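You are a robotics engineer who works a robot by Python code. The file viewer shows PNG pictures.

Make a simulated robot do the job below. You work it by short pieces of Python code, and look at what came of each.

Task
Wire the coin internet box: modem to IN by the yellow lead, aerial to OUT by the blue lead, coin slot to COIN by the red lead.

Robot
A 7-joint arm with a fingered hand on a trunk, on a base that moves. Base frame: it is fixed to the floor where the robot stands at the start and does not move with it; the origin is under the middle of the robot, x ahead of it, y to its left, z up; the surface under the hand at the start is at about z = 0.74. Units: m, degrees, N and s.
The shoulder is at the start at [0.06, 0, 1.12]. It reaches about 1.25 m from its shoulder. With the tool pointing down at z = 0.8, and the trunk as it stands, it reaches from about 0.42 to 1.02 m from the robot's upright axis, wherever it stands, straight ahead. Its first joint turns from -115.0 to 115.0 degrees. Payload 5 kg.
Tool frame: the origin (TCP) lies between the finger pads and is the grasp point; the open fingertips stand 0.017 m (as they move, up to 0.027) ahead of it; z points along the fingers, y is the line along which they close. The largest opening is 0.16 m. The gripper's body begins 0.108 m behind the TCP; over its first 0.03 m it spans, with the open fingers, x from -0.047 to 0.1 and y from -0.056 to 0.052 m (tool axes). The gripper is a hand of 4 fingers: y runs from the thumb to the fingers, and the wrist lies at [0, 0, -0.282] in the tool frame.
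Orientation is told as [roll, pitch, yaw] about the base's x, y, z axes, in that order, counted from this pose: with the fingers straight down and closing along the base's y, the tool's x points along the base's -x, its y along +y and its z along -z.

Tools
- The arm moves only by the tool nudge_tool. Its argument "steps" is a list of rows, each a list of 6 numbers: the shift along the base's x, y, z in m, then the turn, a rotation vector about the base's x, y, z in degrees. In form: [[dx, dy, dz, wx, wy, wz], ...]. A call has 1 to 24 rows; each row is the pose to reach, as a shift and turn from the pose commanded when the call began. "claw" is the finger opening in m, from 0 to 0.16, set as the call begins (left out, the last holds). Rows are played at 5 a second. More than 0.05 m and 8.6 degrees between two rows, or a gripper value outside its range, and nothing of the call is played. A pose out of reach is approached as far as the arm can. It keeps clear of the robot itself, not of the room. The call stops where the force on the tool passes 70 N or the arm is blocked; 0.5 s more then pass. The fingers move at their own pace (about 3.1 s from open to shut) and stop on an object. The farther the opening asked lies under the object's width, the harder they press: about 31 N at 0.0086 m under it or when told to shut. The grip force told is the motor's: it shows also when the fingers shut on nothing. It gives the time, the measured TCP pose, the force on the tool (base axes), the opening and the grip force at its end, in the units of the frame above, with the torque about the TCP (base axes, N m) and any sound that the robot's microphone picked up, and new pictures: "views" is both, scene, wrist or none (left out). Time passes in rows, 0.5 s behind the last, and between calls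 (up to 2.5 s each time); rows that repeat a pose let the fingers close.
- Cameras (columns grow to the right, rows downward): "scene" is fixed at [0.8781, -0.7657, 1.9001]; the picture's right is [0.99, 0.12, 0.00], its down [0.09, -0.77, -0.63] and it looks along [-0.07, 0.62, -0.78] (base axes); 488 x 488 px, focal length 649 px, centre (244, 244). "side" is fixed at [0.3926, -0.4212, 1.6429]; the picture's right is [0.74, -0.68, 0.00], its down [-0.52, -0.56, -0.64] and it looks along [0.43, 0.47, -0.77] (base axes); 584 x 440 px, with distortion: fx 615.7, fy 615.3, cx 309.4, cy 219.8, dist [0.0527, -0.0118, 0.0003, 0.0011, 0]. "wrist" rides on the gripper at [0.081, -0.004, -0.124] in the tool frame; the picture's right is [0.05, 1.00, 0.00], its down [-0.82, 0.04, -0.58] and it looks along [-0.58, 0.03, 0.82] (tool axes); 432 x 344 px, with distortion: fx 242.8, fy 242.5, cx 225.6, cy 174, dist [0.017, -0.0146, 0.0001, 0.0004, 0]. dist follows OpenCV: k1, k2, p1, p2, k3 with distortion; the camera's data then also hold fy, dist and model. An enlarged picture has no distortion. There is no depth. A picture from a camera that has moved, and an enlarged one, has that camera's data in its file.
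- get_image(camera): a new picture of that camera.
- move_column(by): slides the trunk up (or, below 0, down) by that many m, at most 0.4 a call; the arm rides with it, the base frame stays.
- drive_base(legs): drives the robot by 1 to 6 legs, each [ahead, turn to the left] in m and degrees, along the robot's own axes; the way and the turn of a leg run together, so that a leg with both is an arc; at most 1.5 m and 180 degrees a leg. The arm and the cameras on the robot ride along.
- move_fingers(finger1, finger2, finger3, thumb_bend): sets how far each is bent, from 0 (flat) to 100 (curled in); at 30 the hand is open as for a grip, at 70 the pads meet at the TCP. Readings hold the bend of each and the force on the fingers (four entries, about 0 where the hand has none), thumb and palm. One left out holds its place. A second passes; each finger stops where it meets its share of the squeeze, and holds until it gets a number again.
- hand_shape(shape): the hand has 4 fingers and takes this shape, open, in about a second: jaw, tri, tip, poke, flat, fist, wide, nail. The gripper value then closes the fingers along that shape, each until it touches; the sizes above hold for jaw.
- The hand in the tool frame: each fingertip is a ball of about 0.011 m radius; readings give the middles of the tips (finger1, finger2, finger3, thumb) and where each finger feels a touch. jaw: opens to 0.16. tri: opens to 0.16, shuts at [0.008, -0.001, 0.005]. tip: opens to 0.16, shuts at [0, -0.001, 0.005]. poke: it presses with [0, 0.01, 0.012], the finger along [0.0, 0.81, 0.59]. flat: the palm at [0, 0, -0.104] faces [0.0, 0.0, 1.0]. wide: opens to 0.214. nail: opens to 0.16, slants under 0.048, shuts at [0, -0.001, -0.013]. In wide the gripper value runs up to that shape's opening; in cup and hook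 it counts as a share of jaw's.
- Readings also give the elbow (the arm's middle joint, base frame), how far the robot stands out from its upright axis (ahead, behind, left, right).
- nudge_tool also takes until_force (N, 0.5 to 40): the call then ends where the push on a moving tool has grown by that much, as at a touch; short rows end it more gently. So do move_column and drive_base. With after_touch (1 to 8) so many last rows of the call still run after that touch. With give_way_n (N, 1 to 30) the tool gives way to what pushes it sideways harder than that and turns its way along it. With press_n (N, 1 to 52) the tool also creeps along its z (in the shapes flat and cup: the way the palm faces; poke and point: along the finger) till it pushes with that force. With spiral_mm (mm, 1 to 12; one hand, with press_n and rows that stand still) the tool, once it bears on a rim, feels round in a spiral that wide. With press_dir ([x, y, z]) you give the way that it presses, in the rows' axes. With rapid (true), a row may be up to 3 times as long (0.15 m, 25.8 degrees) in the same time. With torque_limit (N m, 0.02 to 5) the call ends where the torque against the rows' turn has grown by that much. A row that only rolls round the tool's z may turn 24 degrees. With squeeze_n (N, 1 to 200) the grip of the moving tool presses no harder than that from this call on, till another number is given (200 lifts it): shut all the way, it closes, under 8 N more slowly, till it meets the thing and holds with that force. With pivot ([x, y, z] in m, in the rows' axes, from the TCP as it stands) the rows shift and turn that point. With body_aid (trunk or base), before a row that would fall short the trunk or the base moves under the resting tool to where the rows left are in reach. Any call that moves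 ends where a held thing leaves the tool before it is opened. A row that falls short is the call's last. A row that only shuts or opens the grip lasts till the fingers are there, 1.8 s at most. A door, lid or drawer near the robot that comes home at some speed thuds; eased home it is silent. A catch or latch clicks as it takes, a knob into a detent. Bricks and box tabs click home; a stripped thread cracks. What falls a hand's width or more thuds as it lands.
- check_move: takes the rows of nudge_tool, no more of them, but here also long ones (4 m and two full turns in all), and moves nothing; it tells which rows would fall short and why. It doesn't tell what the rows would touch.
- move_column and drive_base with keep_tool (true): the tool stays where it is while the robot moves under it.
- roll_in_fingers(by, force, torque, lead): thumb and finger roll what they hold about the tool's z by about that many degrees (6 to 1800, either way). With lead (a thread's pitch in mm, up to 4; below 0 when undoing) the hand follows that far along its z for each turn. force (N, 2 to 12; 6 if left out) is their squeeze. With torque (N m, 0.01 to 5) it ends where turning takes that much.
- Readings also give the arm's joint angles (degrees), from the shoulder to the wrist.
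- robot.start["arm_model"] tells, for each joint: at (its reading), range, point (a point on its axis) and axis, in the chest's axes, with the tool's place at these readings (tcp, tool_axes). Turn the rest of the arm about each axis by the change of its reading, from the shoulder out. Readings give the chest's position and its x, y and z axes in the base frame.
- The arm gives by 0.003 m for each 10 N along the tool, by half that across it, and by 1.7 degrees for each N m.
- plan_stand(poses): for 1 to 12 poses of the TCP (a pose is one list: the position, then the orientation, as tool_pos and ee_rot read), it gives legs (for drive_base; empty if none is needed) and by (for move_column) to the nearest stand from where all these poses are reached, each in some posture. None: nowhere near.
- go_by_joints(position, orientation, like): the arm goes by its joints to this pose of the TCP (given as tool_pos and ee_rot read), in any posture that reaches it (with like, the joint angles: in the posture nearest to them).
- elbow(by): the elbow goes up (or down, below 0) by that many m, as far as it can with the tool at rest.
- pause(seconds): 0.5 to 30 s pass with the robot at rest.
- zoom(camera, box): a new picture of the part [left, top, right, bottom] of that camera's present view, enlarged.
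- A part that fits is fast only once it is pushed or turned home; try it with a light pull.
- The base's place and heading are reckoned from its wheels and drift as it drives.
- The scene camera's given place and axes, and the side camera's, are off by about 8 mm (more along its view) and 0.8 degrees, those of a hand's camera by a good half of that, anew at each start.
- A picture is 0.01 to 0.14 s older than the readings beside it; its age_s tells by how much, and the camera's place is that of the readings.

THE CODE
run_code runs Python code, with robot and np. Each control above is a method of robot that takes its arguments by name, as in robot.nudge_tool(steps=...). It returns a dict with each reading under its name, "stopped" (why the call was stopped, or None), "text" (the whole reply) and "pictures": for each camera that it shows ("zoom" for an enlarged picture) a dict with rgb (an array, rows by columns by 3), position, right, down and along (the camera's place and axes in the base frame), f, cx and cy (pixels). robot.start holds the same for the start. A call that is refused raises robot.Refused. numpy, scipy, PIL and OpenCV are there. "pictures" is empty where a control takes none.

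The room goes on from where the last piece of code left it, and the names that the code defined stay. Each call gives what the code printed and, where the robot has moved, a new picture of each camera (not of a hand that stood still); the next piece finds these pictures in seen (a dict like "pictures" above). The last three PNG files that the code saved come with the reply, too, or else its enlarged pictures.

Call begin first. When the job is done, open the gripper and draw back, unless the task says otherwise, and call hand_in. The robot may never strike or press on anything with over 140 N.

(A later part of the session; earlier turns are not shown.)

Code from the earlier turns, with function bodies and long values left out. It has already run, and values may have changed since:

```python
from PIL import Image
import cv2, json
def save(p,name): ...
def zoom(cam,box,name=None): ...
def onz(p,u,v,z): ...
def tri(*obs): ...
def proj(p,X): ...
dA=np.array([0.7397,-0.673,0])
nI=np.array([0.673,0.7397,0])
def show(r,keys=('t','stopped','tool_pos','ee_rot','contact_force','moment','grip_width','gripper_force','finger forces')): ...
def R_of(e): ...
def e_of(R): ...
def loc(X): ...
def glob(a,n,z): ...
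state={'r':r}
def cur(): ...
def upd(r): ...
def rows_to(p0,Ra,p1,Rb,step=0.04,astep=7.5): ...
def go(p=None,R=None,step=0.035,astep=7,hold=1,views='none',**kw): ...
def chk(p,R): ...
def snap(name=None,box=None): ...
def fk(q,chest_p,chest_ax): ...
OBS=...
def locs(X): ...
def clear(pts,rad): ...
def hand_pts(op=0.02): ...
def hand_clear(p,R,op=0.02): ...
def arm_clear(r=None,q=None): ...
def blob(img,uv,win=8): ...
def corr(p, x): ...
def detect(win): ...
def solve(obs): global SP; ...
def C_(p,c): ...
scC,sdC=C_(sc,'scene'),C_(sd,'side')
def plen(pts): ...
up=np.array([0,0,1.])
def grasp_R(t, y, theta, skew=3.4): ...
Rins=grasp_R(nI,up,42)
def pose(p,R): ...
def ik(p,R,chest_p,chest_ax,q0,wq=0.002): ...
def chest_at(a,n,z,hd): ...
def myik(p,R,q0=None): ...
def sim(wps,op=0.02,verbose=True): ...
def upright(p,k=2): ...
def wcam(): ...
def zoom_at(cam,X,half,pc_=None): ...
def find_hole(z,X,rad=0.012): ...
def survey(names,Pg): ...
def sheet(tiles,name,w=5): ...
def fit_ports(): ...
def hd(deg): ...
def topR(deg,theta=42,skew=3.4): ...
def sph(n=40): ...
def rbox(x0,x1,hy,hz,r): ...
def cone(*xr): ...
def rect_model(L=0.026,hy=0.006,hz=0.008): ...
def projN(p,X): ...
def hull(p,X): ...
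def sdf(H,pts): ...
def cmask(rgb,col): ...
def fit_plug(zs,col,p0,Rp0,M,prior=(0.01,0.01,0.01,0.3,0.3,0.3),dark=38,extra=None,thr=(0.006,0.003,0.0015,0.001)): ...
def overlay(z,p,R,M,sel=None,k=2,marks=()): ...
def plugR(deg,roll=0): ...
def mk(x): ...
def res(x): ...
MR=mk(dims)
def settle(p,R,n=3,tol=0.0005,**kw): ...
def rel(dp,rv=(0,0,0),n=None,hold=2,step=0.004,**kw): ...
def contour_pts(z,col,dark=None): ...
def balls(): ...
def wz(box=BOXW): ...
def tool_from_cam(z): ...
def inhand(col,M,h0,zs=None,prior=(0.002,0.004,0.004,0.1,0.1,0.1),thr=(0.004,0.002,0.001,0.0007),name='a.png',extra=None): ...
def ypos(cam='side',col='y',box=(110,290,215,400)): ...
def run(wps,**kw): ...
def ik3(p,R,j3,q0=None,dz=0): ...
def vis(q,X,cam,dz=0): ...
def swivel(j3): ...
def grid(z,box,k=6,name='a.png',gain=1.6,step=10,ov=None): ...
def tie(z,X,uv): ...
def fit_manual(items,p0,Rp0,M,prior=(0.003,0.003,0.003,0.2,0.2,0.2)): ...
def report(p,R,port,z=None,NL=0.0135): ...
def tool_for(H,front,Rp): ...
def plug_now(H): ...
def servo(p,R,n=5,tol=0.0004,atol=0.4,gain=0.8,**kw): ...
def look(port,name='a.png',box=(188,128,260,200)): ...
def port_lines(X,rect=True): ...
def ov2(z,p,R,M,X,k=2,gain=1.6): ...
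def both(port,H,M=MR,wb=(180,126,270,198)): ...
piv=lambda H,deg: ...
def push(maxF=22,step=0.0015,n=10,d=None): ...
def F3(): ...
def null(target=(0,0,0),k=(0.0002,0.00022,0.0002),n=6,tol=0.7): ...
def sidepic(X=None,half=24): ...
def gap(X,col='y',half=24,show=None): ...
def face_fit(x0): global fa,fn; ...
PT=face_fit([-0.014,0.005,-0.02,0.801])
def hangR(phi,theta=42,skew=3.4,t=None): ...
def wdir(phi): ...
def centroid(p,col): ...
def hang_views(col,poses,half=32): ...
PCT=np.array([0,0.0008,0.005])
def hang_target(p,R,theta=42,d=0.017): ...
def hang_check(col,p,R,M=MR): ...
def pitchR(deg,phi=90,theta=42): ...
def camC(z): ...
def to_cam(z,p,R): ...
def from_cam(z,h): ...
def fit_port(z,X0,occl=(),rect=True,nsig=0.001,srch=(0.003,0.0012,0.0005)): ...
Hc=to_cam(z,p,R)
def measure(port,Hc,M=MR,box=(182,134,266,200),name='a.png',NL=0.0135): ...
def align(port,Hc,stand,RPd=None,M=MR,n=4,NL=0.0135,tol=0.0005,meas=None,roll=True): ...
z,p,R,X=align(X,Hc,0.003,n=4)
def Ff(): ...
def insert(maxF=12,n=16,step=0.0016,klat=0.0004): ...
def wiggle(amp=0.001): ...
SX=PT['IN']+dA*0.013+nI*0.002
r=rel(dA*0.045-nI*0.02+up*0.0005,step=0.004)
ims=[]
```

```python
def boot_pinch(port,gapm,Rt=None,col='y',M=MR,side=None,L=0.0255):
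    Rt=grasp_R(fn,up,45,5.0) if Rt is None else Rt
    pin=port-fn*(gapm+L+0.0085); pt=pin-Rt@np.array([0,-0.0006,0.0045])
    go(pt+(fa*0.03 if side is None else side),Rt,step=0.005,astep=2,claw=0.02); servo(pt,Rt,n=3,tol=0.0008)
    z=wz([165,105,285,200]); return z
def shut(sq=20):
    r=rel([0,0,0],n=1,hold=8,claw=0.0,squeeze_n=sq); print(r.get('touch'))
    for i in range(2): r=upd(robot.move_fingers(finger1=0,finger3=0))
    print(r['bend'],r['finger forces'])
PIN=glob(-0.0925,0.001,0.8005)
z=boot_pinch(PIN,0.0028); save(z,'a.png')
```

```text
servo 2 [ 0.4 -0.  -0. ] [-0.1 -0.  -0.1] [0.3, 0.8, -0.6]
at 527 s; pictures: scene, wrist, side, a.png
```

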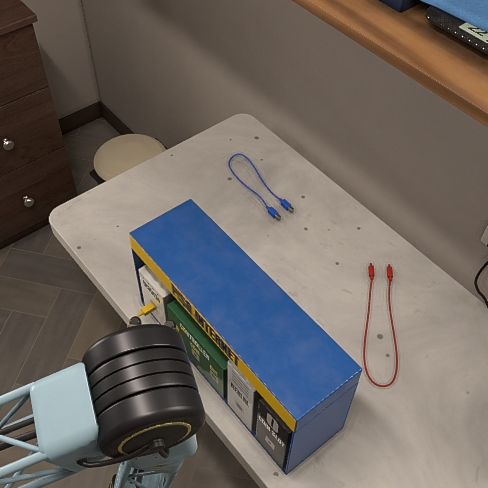

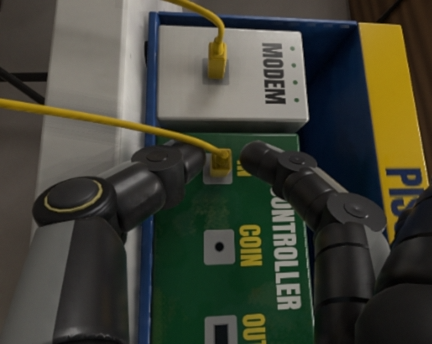

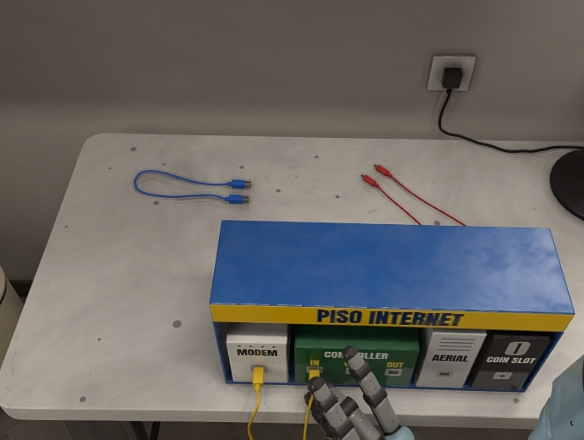

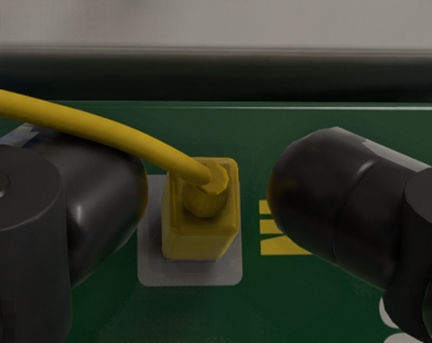

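```python
shut(); ims=[sidepic(SX)]
insert(12,n=7); wiggle(0.0012); insert(13,n=5); ims.append(sidepic(SX)); wiggle(0.0012); insert(13,n=4); wiggle(); insert(13,n=3); ims.append(sidepic(SX)); sheet(ims,'a.png',3)
```

```text
rel -> [-0.0891 -0.0391  0.8007] F(a,n,z) [ 0.21 -0.34 -0.07] M [0.0, 0.0, 0.02] w 0.0011 9.0 ff [0.0, 8.0, 0.1, 0.0, 7.7, 0.1] None 
[None, [0.0, 0.0038, 0.0067], None, [-0.0008, -0.0044, 0.0076]]
[0.0, 70.0, 0.0, 70.0] [0.0, 8.0, 0.0, 0.0, 7.9, 0.0]
0 adv 0.2 [-0.0897 -0.039   0.8003] [ 0.1 -4.1  0.4] [0.1, 8.4, 0.0, 0.1, 8.7, 0.1]  
1 adv 1.6 [-0.0895 -0.0376  0.7996] [-0.2 -7.8 -0.2] [0.0, 8.7, 0.1, 0.1, 10.4, 0.0]  
2 adv 1.5 [-0.0887 -0.0377  0.8005] [ 0.6 -9.2 -0.1] [0.0, 8.7, 0.0, 0.0, 10.9, 0.0]  ['heard: snap']
3 adv 1.5 [-0.0887 -0.0377  0.8005] [ 0.5 -9.2 -0.1] [0.1, 8.8, 0.0, 0.0, 10.9, 0.0]  
4 adv 1.7 [-0.0886 -0.0375  0.8005] [-0.1 -8.5  0. ] [0.1, 8.7, 0.1, 0.1, 10.8, 0.0]  
5 adv 3.7 [-0.0885 -0.0355  0.7996] [-0.3 -9.   0.2] [0.0, 9.1, 0.0, 0.0, 10.7, 0.0]  
6 adv 4.0 [-0.0886 -0.0352  0.8002] [ -0.7 -12.2  -0.3] [0.0, 9.0, 0.0, 0.0, 12.5, 0.0]  
wiggle [-0.0884 -0.0354  0.8004] [ -1.2 -11.2   0. ]
0 adv 0.0 [-0.0888 -0.0354  0.8006] [  0.4 -11.1   0.1] [0.0, 8.9, 0.1, 0.0, 12.2, 0.1]  
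1 adv 0.2 [-0.0887 -0.0352  0.8002] [ -0.3 -12.8  -0.1] [0.1, 10.1, 0.1, 0.0, 11.7, 0.1]  
wiggle [-0.0886 -0.0352  0.8004] [ -0.2 -13.   -0.3]
wiggle [-0.0884 -0.035   0.8004] [ -0.4 -12.8  -0.2]
at 553 s; pictures: scene, wrist, side, a.png
```

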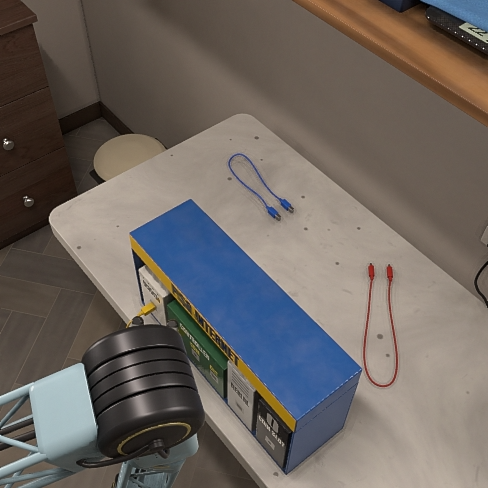

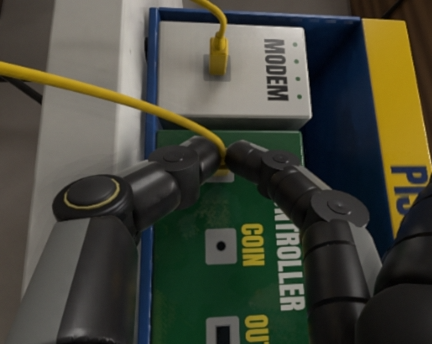

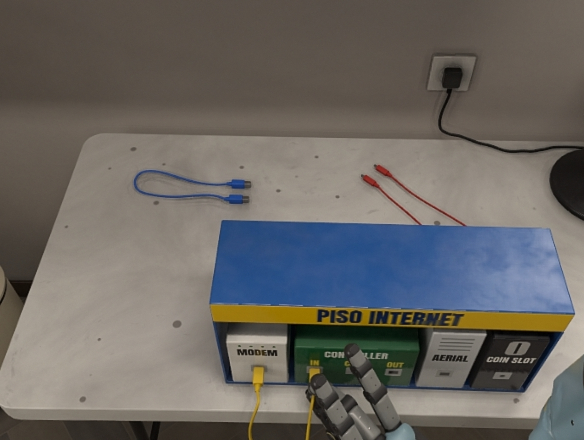

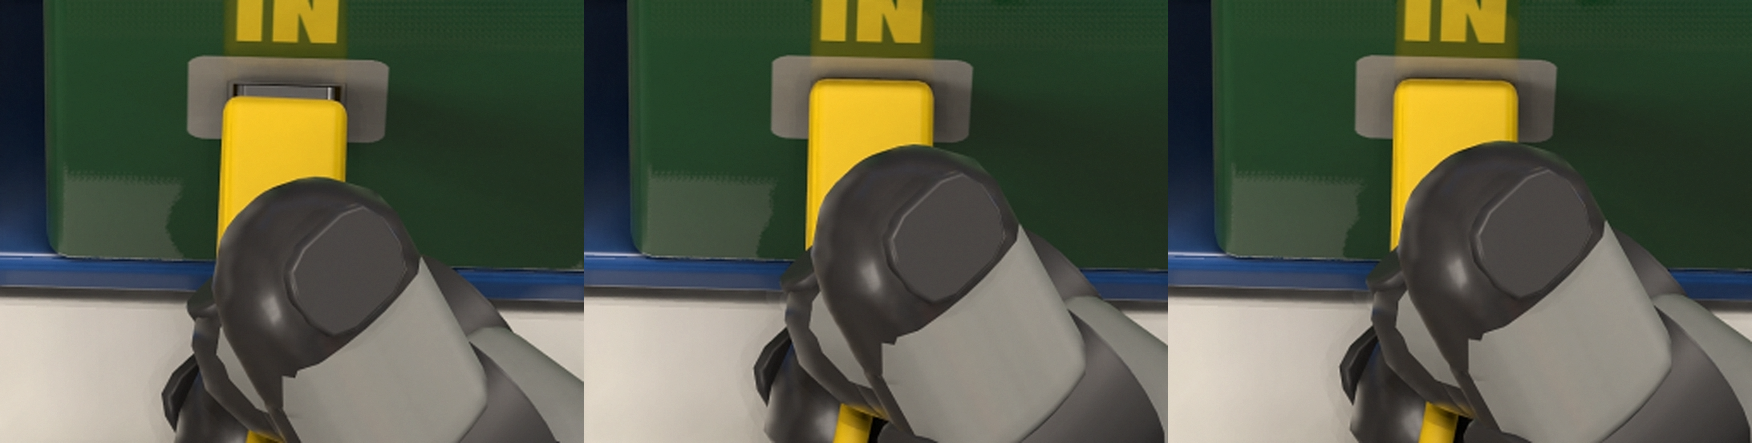

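```python
def heard(r): return [l for l in r['text'].split('\n') if l.startswith('heard')]
def upd(r):
    if 'tool_pos' in r: state['r']=r
    h=heard(r)
    if h: print('   ***',h)
    return r
null(target=(0,-1,0),n=5,tol=1.0)
r=rel([0,0,0],n=1,hold=6,claw=0.02)
r=rel(dA*0.06-nI*0.03,step=0.005)
r=run([(glob(0.03,-0.14,0.84),Rins)],step=0.015)
save(zoom('side',[230,350,345,440]),'a.png'); save(zoom('scene',[100,290,220,410]),'b.png')
def sim_at(st,wps,q0,op=0.02):
    sv=state['r']; cp,ca=chest_at(*st); r2=dict(sv); r2['chest position']=cp; r2['chest axes']=ca; state['r']=r2
    q,e=myik(*wps[0],q0); r2['joint angles']=q; r2['tool_pos']=wps[0][0]; r2['ee_rot']=e_of(wps[0][1]); print('start',np.round(q),round(e,2),arm_clear())
    sim(wps[1:],op); state['r']=sv
sim_at((-0.22,-0.42,1.07,50),[(glob(-0.24,0.39,0.76),topR(0)),(glob(-0.27,0.35,0.9),topR(0)),(glob(-0.33,0.2,1.04),topR(20)),(glob(-0.33,0.10,1.25),topR(50,50)),(glob(-0.33,0.08,1.25),topR(90,50))],[-20,60,0,80,124,-54,-132])
```

```text
rel -> [-0.0885 -0.0353  0.8006] F(a,n,z) [-0.39 -9.84  0.07] M [-0.05, 0.02, 0.05] w 0.1291 10.2 ff [0.0, 8.9, 0.0, 0.0, 11.9, 0.1] None 
rel -> [-0.0886 -0.0358  0.8004] F(a,n,z) [-0.18 -4.03  0.22] M [0.01, 0.03, 0.01] w 0.1292 8.7 ff [0.0, 8.5, 0.0, 0.0, 9.3, 0.0] None 
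rel -> [-0.0888 -0.0361  0.8002] F(a,n,z) [ 0.28 -3.14  0.27] M [-0.03, -0.02, 0.03] w 0.1293 9.0 ff [0.0, 7.7, 0.0, 0.1, 9.7, 0.0] None 
rel -> [-0.0889 -0.036   0.8002] F(a,n,z) [ 0.29 -2.75  0.13] M [-0.06, 0.03, 0.02] w 0.1292 8.5 ff [0.0, 7.7, 0.1, 0.1, 9.7, 0.0] None 
rel -> [-0.0887 -0.0362  0.8007] F(a,n,z) [-0.24 -1.43  0.37] M [-0.07, -0.02, 0.02] w 0.1293 8.6 ff [0.1, 7.1, 0.1, 0.1, 9.4, 0.0] None 
rel -> [-0.0902 -0.0354  0.8017] F(a,n,z) [ 0.1  -0.36 -0.34] M [0.0, -0.01, 0.02] w 0.0195 0.1 ff [0.0, 0.0, 0.0, 0.1, 0.0, 0.1] None 
rel -> [-0.0302 -0.0661  0.7997] F(a,n,z) [ 0.12 -0.47  0.42] M [0.02, 0.0, 0.01] w 0.0198 0.0 ff [0.0, 0.0, 0.1, 0.1, 0.0, 0.0] None 
at [ 0.031 -0.14   0.84 ] err 0.001 0.2 [28.8, 60.1, -5.2, 131.9, -86.5, -98.7, -11.7] table 0.231 [0.5, 0.7, 0.4] 0.1
start [ -13.   57.    0.   85.  130.  -60. -131.] 0.0 {'box': 0.163, 'table': 0.164, 'wall': 0.182, 'shelf': 0.116, 'fan': 0.645}
to [-0.27  0.35  0.9 ] err 0.0 hand table 0.039 arm shelf 0.078 qmin [ -16.   43.    0.   87.  131.  -66. -135.] qmax [ -14.   54.    0.   91.  134.  -61. -132.]
to [-0.33  0.2   1.04] err 0.0 hand box 0.089 arm shelf 0.08 qmin [ -28.   17.    0.   96.  131.  -64. -141.] qmax [ -18.   39.    0.  116.  133.  -62. -136.]
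to [-0.33  0.1   1.25] err 0.0 hand shelf 0.097 arm shelf 0.127 qmin [ -37.  -14.    0.  119.  125.  -65. -168.] qmax [ -29.   12.    0.  126.  129.  -62. -144.]
to [-0.33  0.08  1.25] err 9.57 hand shelf 0.114 arm shelf 0.293 qmin [ -51.  -18.  -12.  129.  102.  -61. -172.] qmax [ -36.  -18.   -4.  139.  120.  -33. -172.]
at 567 s; pictures: scene, wrist, side, a.png, b.png
```

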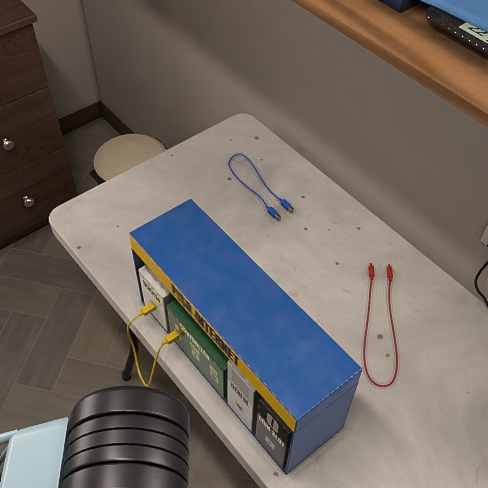

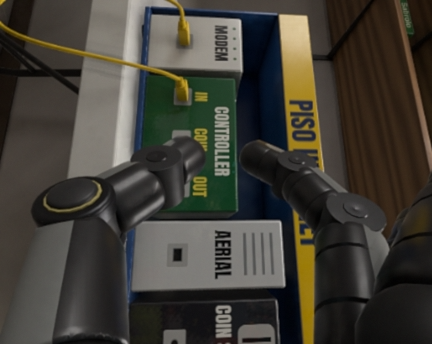

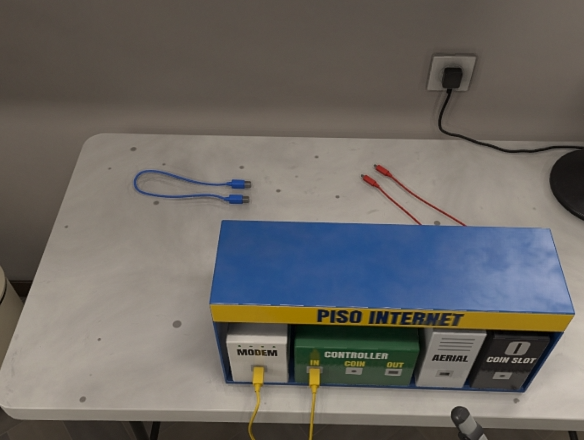

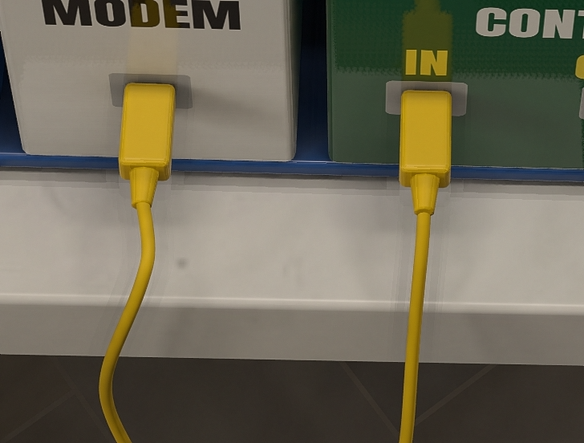

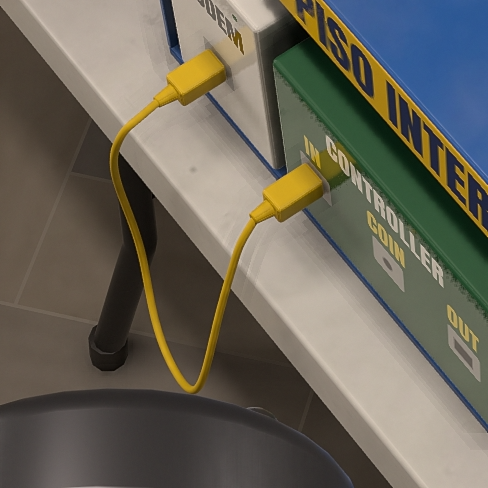

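```python
wps=[(glob(0.03,-0.12,1.0),grasp_R(nI,up-dA*0.6,42)),(glob(-0.05,-0.03,1.12),topR(90,42))]; sim(wps)
r=run(wps)
pt=glob(-0.25,-0.04,1.12); Rt=topR(30,30); q,e=myik(pt,Rt,[-20,20,0,100,-40,50,40]); print(np.round(q),e,arm_clear(q=q),hand_clear(pt,Rt))
def gbj(p,R,q):
    r=upd(robot.go_by_joints(position=[float(x) for x in p],orientation=[float(x) for x in e_of(R)],like=[float(x) for x in q])); print(r['stopped'],r['joint angles'],loc(r['tool_pos']),r['finger forces']); return r
def jsim(q1):
    r=state['r']; q0=np.array(r['joint angles']); out=[]
    for s in np.linspace(0,1,9):
        q=q0*(1-s)+np.array(q1)*s; pts,t,R=fk(q,np.array(r['chest position']),r['chest axes']); print(np.round(loc(t),2),min(hand_clear(t,R).values()),min(arm_clear(q=q).values()))
jsim(q)
```

```text
to [ 0.03 -0.12  1.  ] err 0.0 hand box 0.102 arm table 0.247 qmin [ 25.  22.  -5. 135. -87. -93. -11.] qmax [ 29.  53.  -5. 141. -85. -71.  -3.]
to [-0.05 -0.03  1.12] err 0.03 hand box 0.085 arm box 0.271 qmin [  -6.   -2.   -5.  129. -164.  -61.   -1.] qmax [ 20.  15.  21. 141. -86. -11.  76.]
at [ 0.028 -0.12   1.001] err 0.0024 0.3 [15.6, 21.9, -15.7, 141.0, -85.4, -74.5, -2.3] box 0.263 [0.7, 0.3, 0.1] 0.0
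at [-0.049 -0.028  1.12 ] err 0.0022 0.3 [17.7, -2.2, 24.8, 128.6, -165.1, -12.1, 77.0] box 0.348 [0.2, 0.0, 0.0] 0.0
[-40.  17.   0. 100. -33.  66.  18.] 7.3290348472969e-07 {'box': 0.362, 'table': 0.564, 'wall': 0.68, 'shelf': 0.32, 'fan': 0.751} {'box': 0.133, 'table': 0.365, 'wall': 0.535, 'shelf': 0.268, 'fan': 0.656}
[-0.05 -0.03  1.12] 0.131 0.348
[-0.09  0.03  1.17] 0.175 0.344
[-0.11  0.07  1.21] 0.182 0.341
[-0.12  0.1   1.23] 0.132 0.339
[-0.12  0.11  1.24] 0.104 0.332
[-0.13  0.11  1.22] 0.101 0.321
[-0.15  0.08  1.19] 0.131 0.315
[-0.19  0.03  1.15] 0.159 0.314
[-0.25 -0.04  1.12] 0.133 0.32
at 572 s; pictures: scene, wrist, side
```

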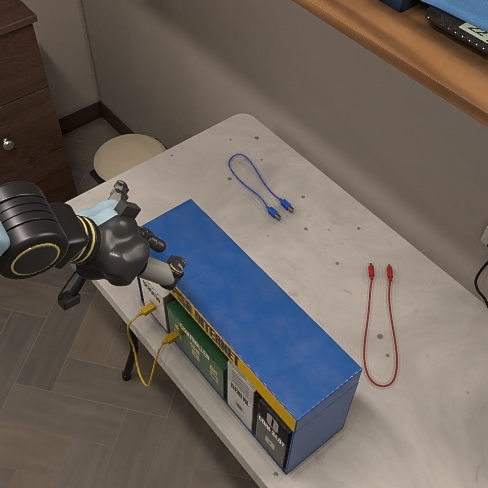

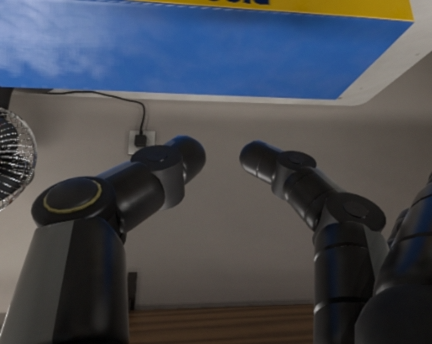

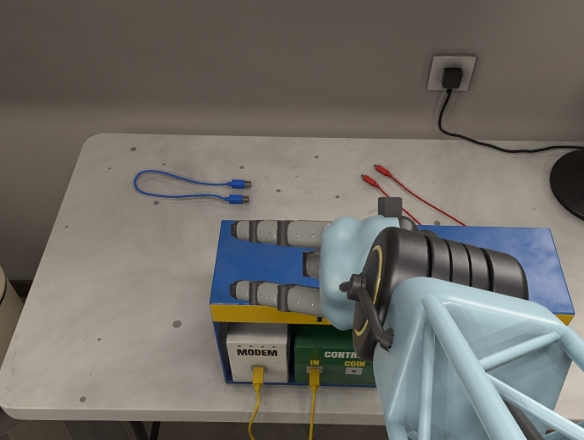

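```python
r=gbj(pt,Rt,q)
r=run([(glob(-0.14,-0.12,1.10),topR(40,35))])
r=upd(robot.drive_base(legs=[[0,15],[0.28,0]])); print(r['stopped'],r['robot x, y, heading'],loc(np.r_[r['robot x, y, heading'][:2],0]),loc(r['tool_pos']),r['joint angles'],arm_clear())
wps=[(glob(-0.36,0.25,0.98),topR(10,35)),(glob(-0.29,0.39,0.84),topR(0,22)),(glob(-0.245,0.39,0.76),topR(0,42))]; sim(wps,0.06)
```

```text
Traceback (most recent call last):
  File "code91", line 2, in <module>
    r=gbj(pt,Rt,q)
  File "code90", line 6, in gbj
    r=upd(robot.go_by_joints(position=[float(x) for x in p],orientation=[float(x) for x in e_of(R)],like=[float(x) for x in q])); print(r['stopped'],r['joint angles'],loc(r['tool_pos']),r['finger forces']); return r
          ~~~~~~~~~~~~~~~~~~^^^^^^^^^^^^^^^^^^^^^^^^^^^^^^^^^^^^^^^^^^^^^^^^^^^^^^^^^^^^^^^^^^^^^^^^^^^^^^^^^^^^^^^^^^^^^^^^^^^
Refused: it found no way there; nothing moved
at 572 s; pictures: scene, wrist, side
```

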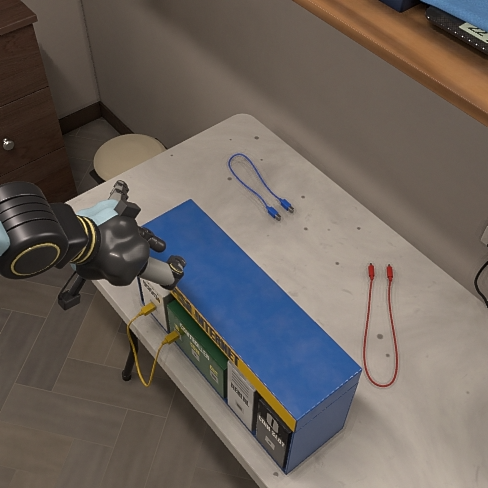

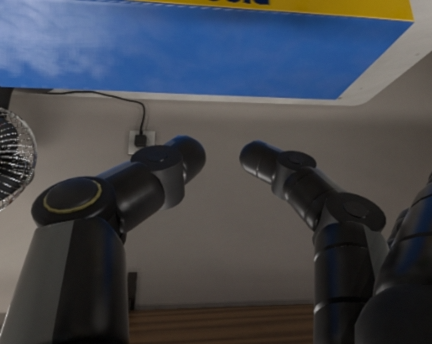

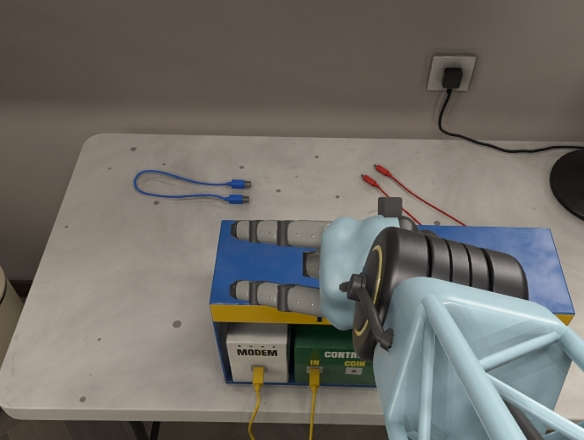

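```python
def goq(q):
    r=state['r']; pts,t,R=fk(np.array(q,float),np.array(r['chest position']),r['chest axes']); print('target',np.round(loc(t),3),min(hand_clear(t,R).values()))
    return gbj(t,R,q)
r=run([(glob(-0.03,-0.06,1.09),grasp_R(nI,up*0.25-dA,42))])
for qq in ([5,0,5,128,-90,-15,10],[-5,3,0,122,-60,20,5],q):
    try: r=goq(qq)
    except robot.Refused as ex: print(ex)
```

```text
at [-0.029 -0.059  1.089] err 0.0016 0.6 [12.8, -2.2, 10.1, 135.1, -103.6, -20.2, 18.4] box 0.333 [-0.2, 0.5, 0.3] 0.0
target [-0.026  0.015  1.151] 0.156
None [11.2, 0.2, 11.1, 128.0, -89.2, -15.1, 9.3] [-0.0264  0.0155  1.1497] [0.1, 0.0, 0.0, 0.0, 0.1, 0.1]
target [0.074 0.023 1.145] 0.151
None [-2.7, 3.0, 2.2, 122.1, -60.8, 19.8, 5.7] [0.0737 0.0241 1.1447] [0.0, 0.0, 0.0, 0.1, 0.0, 0.1]
target [-0.25  -0.04   1.119] 0.132
it found no way there; nothing moved
at 576 s; pictures: scene, wrist, side
```

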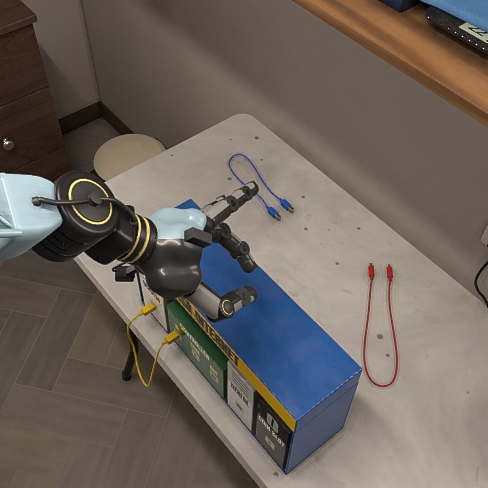

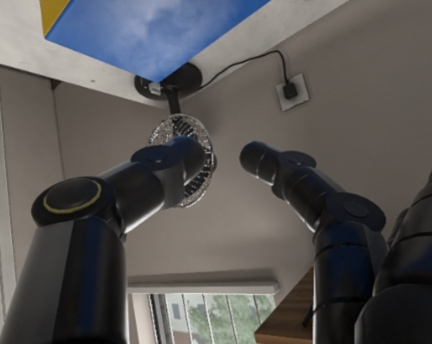

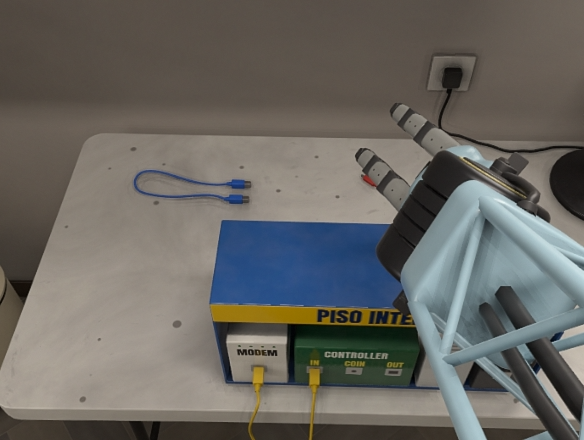

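```python
wps=[(glob(-0.14,-0.12,1.10),topR(40,35))]; sim(wps); r=run(wps)
r=upd(robot.drive_base(legs=[[0,15],[0.28,0]])); print(r['stopped'],r['robot x, y, heading'],loc(np.r_[r['robot x, y, heading'][:2],0]),loc(r['tool_pos']),r['joint angles'],arm_clear())
wps=[(glob(-0.37,0.25,0.98),topR(10,35)),(glob(-0.30,0.39,0.84),topR(0,22)),(glob(-0.245,0.39,0.76),topR(0,42))]; sim(wps,0.06)
```

```text
to [-0.14 -0.12  1.1 ] err 0.0 hand box 0.122 arm box 0.335 qmin [-34.   1.   2. 123. -59.  25.   7.] qmax [ -7.   3.   2. 125. -44.  53.  17.]
at [-0.142 -0.12   1.101] err 0.0023 0.2 [-18.9, 2.6, 17.7, 123.2, -44.7, 53.6, 17.0] box 0.362 [-0.1, -0.6, -0.7] 0.0
None [0.4016, -0.4637, 56.9] [-0.0703 -0.4279  0.    ] [-0.324   0.1003  1.103 ] [-18.8, 2.5, 17.6, 123.2, -44.6, 53.6, 16.9] {'box': 0.312, 'table': 0.396, 'wall': 0.595, 'shelf': 0.236, 'fan': 0.708}
to [-0.37  0.25  0.98] err 0.0 hand box 0.094 arm shelf 0.086 qmin [-19.  10.  18.  90. -46.  58.  26.] qmax [-17.  37.  18. 118. -43.  77.  49.]
to [-0.3   0.39  0.84] err 0.0 hand table 0.083 arm shelf 0.076 qmin [-15.  40.  18.  76. -43.  66.  45.] qmax [ -5.  53.  18.  88. -39.  75.  49.]
to [-0.245  0.39   0.76 ] err 0.0 hand table 0.004 arm shelf 0.101 qmin [ -7.  56.  18.  72. -57.  69.  49.] qmax [ -5.  64.  18.  75. -45.  77.  55.]
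at 582 s; pictures: scene, wrist, side
```

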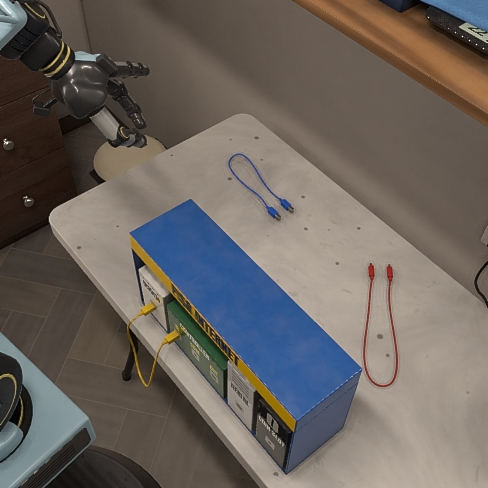

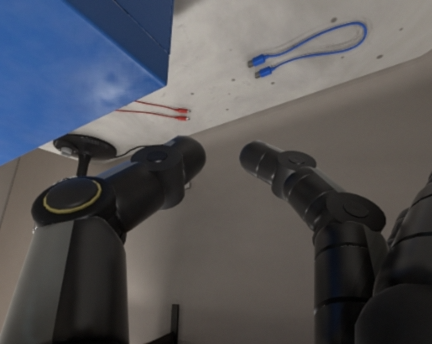

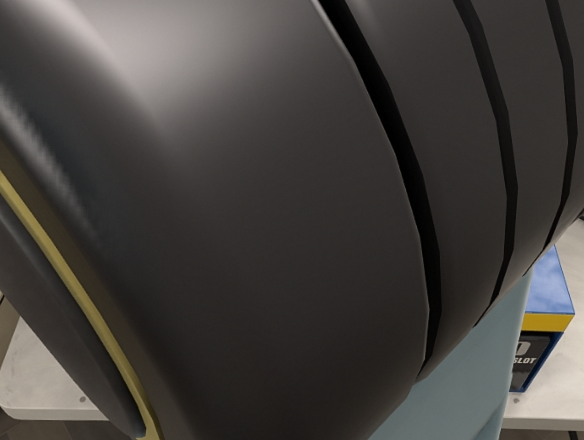

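```python
print(loc(r['elbow']),np.linalg.norm(np.array(r['elbow'])-sdC['position']))
cl=loc(sdC['position']); OBS['sidecam']=(list(cl-0.03),list(cl+0.03)); print(cl)
r=run(wps[:2],hold=2,claw=0.05); upd(robot.pause(seconds=0.5))
w=wcam(); Image.fromarray(cv2.resize(np.asarray(w['rgb'])[::-1,::-1],None,fx=2,fy=2,interpolation=cv2.INTER_CUBIC)).save('b.png')
z=zoom_at('wrist',glob(-0.245,0.41,0.746),50); z['balls']=balls(); save(z,'a.png')
```

```text
[-0.1191 -0.3175  1.5664] 0.11578117002779201
[-0.1002 -0.4013  1.6441]
at [-0.372  0.251  0.978] err 0.0031 0.3 [-22.2, 36.6, 10.0, 89.9, -39.1, 74.5, 46.7] shelf 0.088 [-0.6, 1.2, -1.0] 0.1
at [-0.297  0.39   0.842] err 0.0033 0.4 [-9.0, 51.8, 9.8, 75.7, -33.0, 64.0, 41.7] shelf 0.081 [-0.4, 0.1, 0.4] 0.1
at 586 s; pictures: scene, wrist, side, b.png, a.png
```

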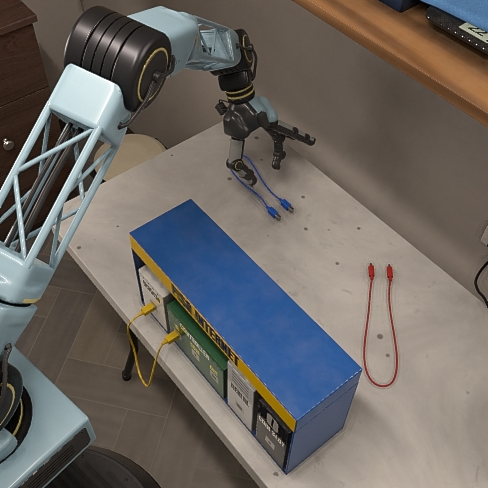

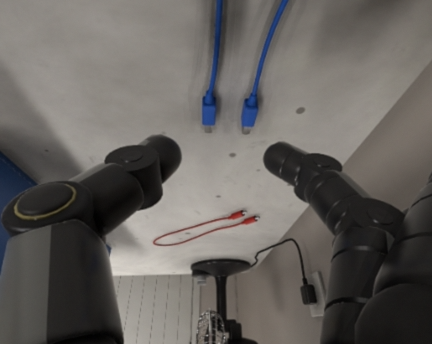

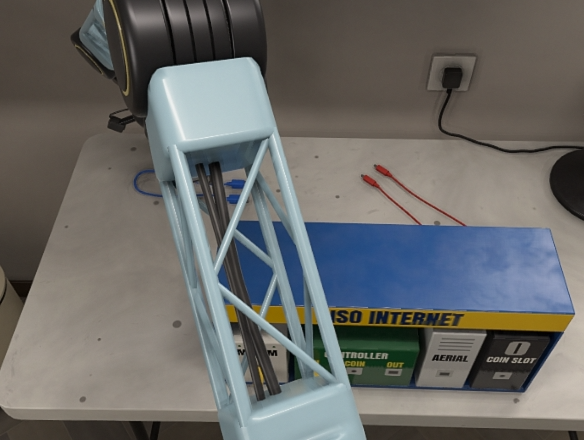

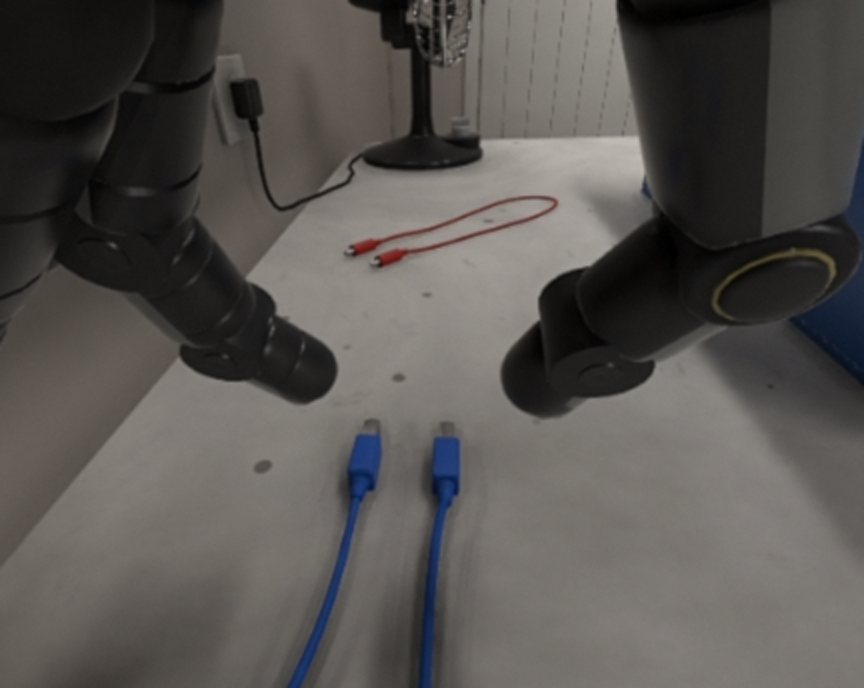

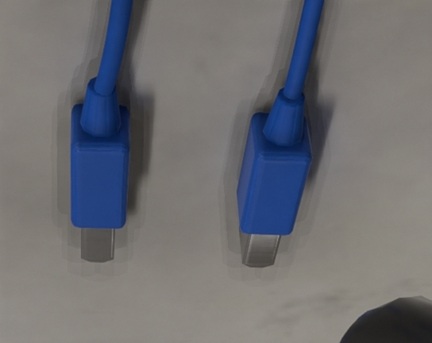

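```python
def heading(R): return np.degrees(np.arctan2(R[:,0]@nI,R[:,0]@dA))
BP=[]
for (u,v) in((99,228),(266,234)):
    g=onz(z,u,v,0.7535); g[2]=0.7462
    p,R,sel=fit_plug([z],'b',g,plugR(-2),MR,prior=(0.005,0.005,0.0003,0.01,0.01,0.2),thr=(0.003,0.0015,0.001)); BP.append((p,heading(R))); print(loc(p),heading(R))
Image.fromarray(overlay(z,BP[0][0],plugR(BP[0][1]),MR)).save('b.png')
pB,hB=BP[0]; Rg=topR(hB,42,2.5)
pin=pB-hd(hB)*0.016; pin[2]=0.7555; pg=pin-Rg@np.array([0,0.0008,0.005])
r=go(hold=6,claw=0.02)
r=go(pg+up*0.022,Rg,step=0.012,astep=3,hold=2); servo(pg+up*0.014,Rg,n=2,tol=0.001); print(arm_clear())
z=wz([160,90,290,193]); p,R,sel=fit_plug([z],'b',pB,plugR(hB),MR,prior=(0.002,0.005,0.002,0.01,0.01,0.1),thr=(0.003,0.0015,0.001))
tp,tR=tool_from_cam(z); print('pinch in plug',np.round(R.T@(tp+tR@PCT-p)*1000,1),heading(R)); Image.fromarray(overlay(z,p,R,MR,sel[0])).save('a.png')
```

```text
pts [168] rms mm [0.11]
[-0.2332  0.3825  0.7472] -0.7987793598675398
pts [167] rms mm [0.1]
[-0.2316  0.4225  0.7463] -1.7894361332721758
servo 1 [0.9 0.6 0.5] [-0.1  0.1  0.1] [-0.3, 0.3, 0.0]
{'box': 0.139, 'table': 0.178, 'wall': 0.183, 'shelf': 0.144, 'fan': 0.59, 'sidecam': 0.43}
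pts [154] rms mm [0.14]
pinch in plug [-13.5  -0.2  23. ] -0.4568235859352567
at 593 s; pictures: scene, wrist, side, b.png, a.png
```

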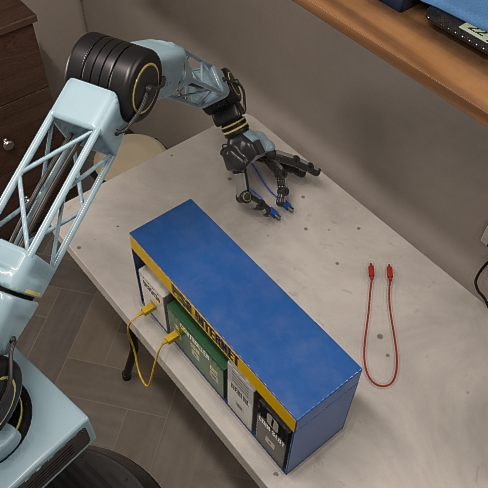

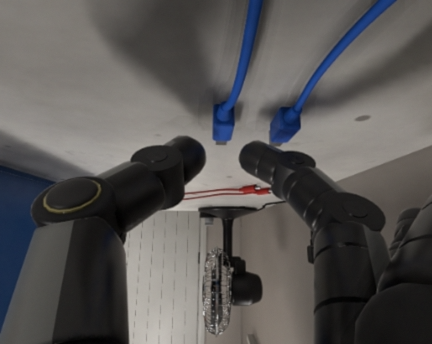

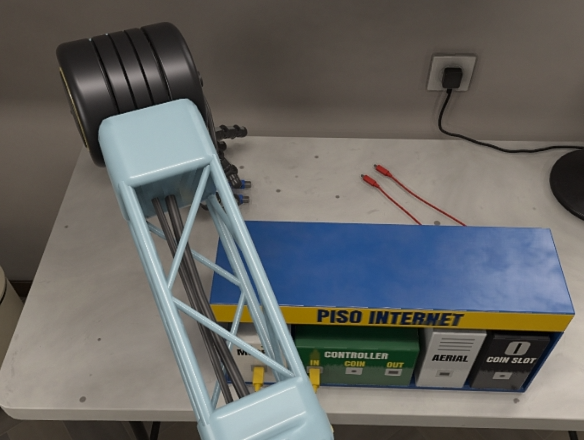

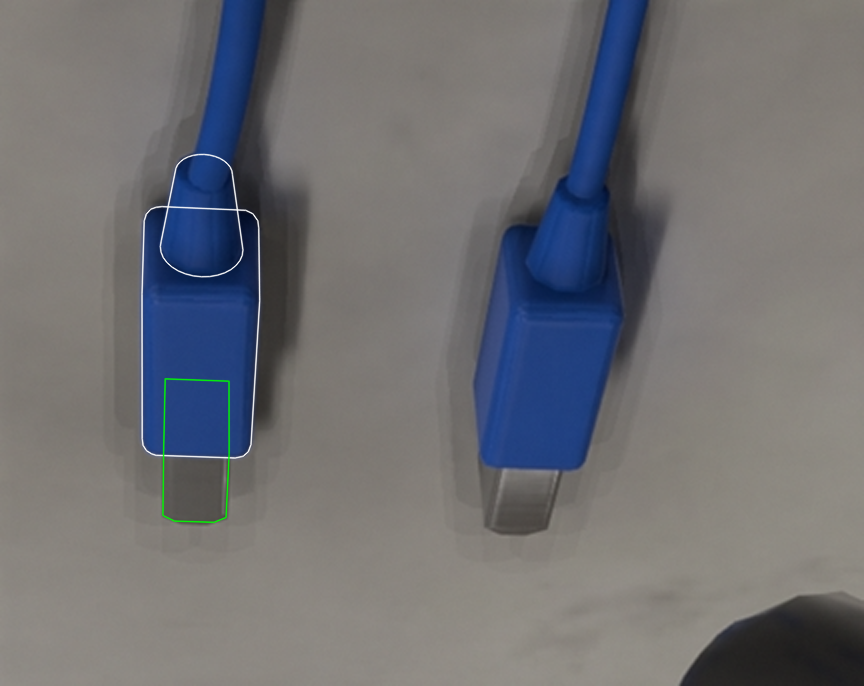

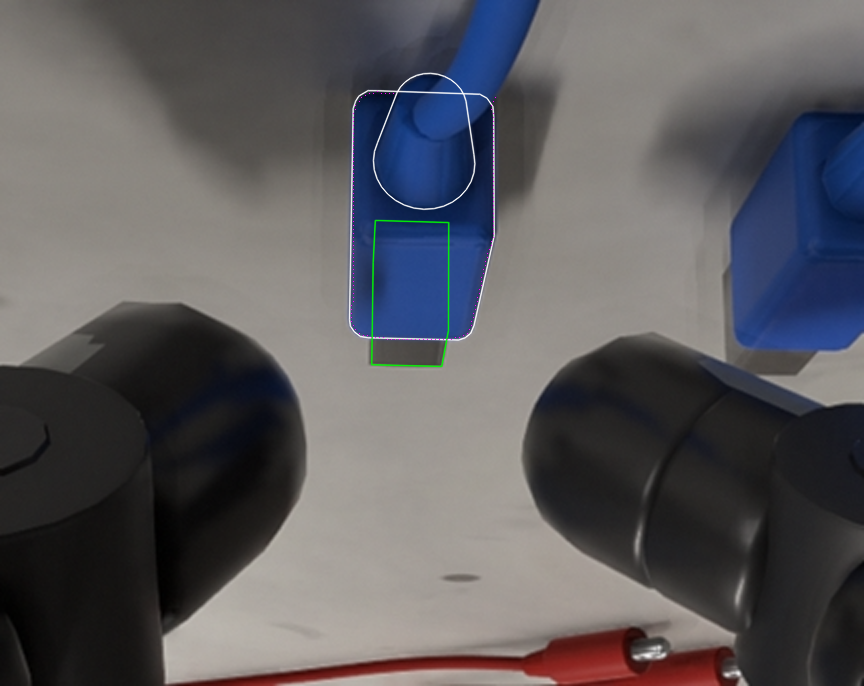

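```python
r=rel(-dA*0.0025-up*0.010)
r=rel(-up*0.009,step=0.0007,until_force=2.5); print(r.get('touch'))
ims=[np.asarray(wz([160,100,290,203])['rgb'])]
r=rel([0,0,0],n=1,hold=10,claw=0.004,squeeze_n=6); print(r.get('touch'),r['bend'])
ims.append(np.asarray(wz([160,100,290,203])['rgb']))
r=rel(up*0.012,step=0.003); print(r.get('touch'),r['bend'])
ims.append(np.asarray(wz([160,100,290,203])['rgb'])); sheet([np.clip(i*1.5,0,255).astype(np.uint8) for i in ims],'a.png',3)
```

```text
rel -> [-0.2542  0.3822  0.7631] F(a,n,z) [-0.13  0.11 -0.27] M [0.0, -0.02, -0.01] w 0.0197 0.1 ff [0.1, 0.1, 0.1, 0.1, 0.0, 0.0] None 
rel -> [-0.2541  0.3814  0.7599] F(a,n,z) [0.07 0.07 0.9 ] M [-0.02, 0.02, -0.01] w 0.0208 0.0 ff [0.0, 0.0, 0.0, 0.1, 0.8, 0.0] stopped in row 9: the force on the tool changed by as much as was asked; the commanded pose now lies on the row's line, as far along as the tool got 
[None, None, None, [0.0074, -0.0251, 0.019]]
rel -> [-0.2537  0.3833  0.7612] F(a,n,z) [-0.38  0.85  2.3 ] M [0.44, -0.24, 0.08] w 0.0087 6.5 ff [3.9, 5.2, 0.0, 0.0, 5.2, 0.0] None 
[[0.0358, 0.1086, 0.003], [0.0004, 0.005, 0.0061], None, [0.0007, -0.0076, 0.0043]] [15.0, 68.0, 27.0, 67.0]
rel -> [-0.2551  0.3813  0.7716] F(a,n,z) [ 0.04 -0.15 -0.08] M [0.0, 0.0, -0.01] w 0.0105 2.4 ff [0.1, 2.8, 0.0, 0.0, 2.7, 0.0] None 
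[None, [-0.0003, 0.0051, 0.0063], None, [0.0008, -0.0078, 0.0049]] [16.0, 68.0, 16.0, 67.0]
at 601 s; pictures: scene, wrist, side, a.png
```

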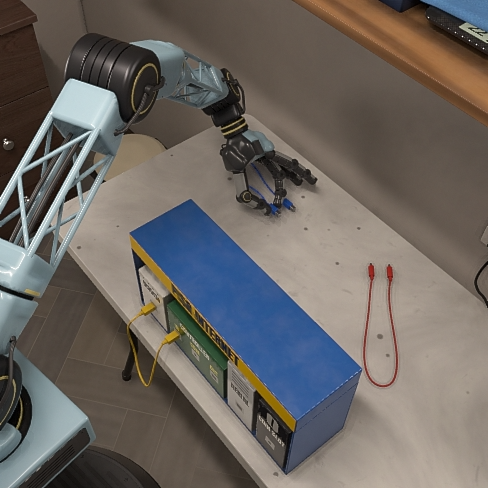

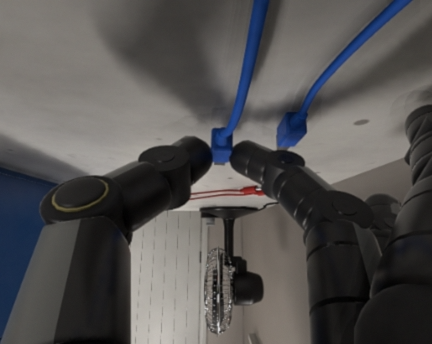

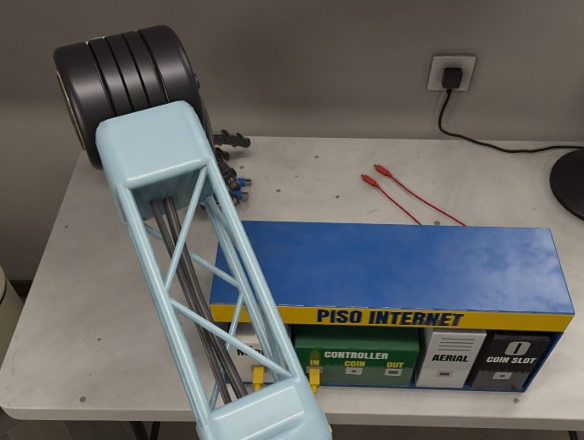

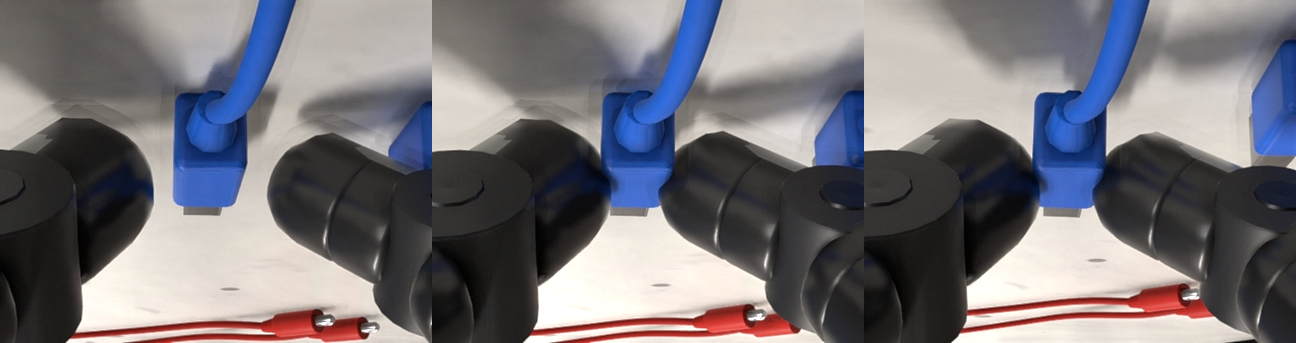

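```python
r=rel(up*0.018,step=0.004)
z=wz([170,60,330,187]); pA,hA=BP[1]
pA,RA,sel=fit_plug([z],'b',pA,plugR(hA),MR,prior=(0.003,0.003,0.001,0.01,0.01,0.1),thr=(0.003,0.0015,0.001)); hA=heading(RA); print(loc(pA),hA)
Image.fromarray(overlay(z,pA,RA,MR,sel[0])).save('b.png')
anv=pA-hd(hA)*0.013; anv[2]=0.7545
Rg=topR(hA,42,4.0); pt=anv+up*(0.0155+0.006)-Rg@np.array([0.0,-0.001,0.0055])
r=go(pt+up*0.005,Rg,step=0.006,astep=2,hold=3); servo(pt,Rg,n=2,tol=0.001)
z=wz([165,70,305,185]); Image.fromarray(cv2.resize(np.clip(np.asarray(z['rgb'])*1.6,0,255).astype(np.uint8),None,fx=2,fy=2)).save('a.png')
```

```text
rel -> [-0.2544  0.382   0.7904] F(a,n,z) [-0.14 -0.16 -0.22] M [-0.01, -0.02, -0.02] w 0.0105 2.7 ff [0.1, 2.8, 0.1, 0.0, 2.6, 0.0] None 
pts [130] rms mm [0.1]
[-0.2322  0.4274  0.7453] 0.6439034734964444
servo 1 [-0.4  0.5 -0.2] [-0.1 -0.1 -0. ] [-0.2, -0.1, -0.5]
at 607 s; pictures: scene, wrist, side, b.png, a.png
```

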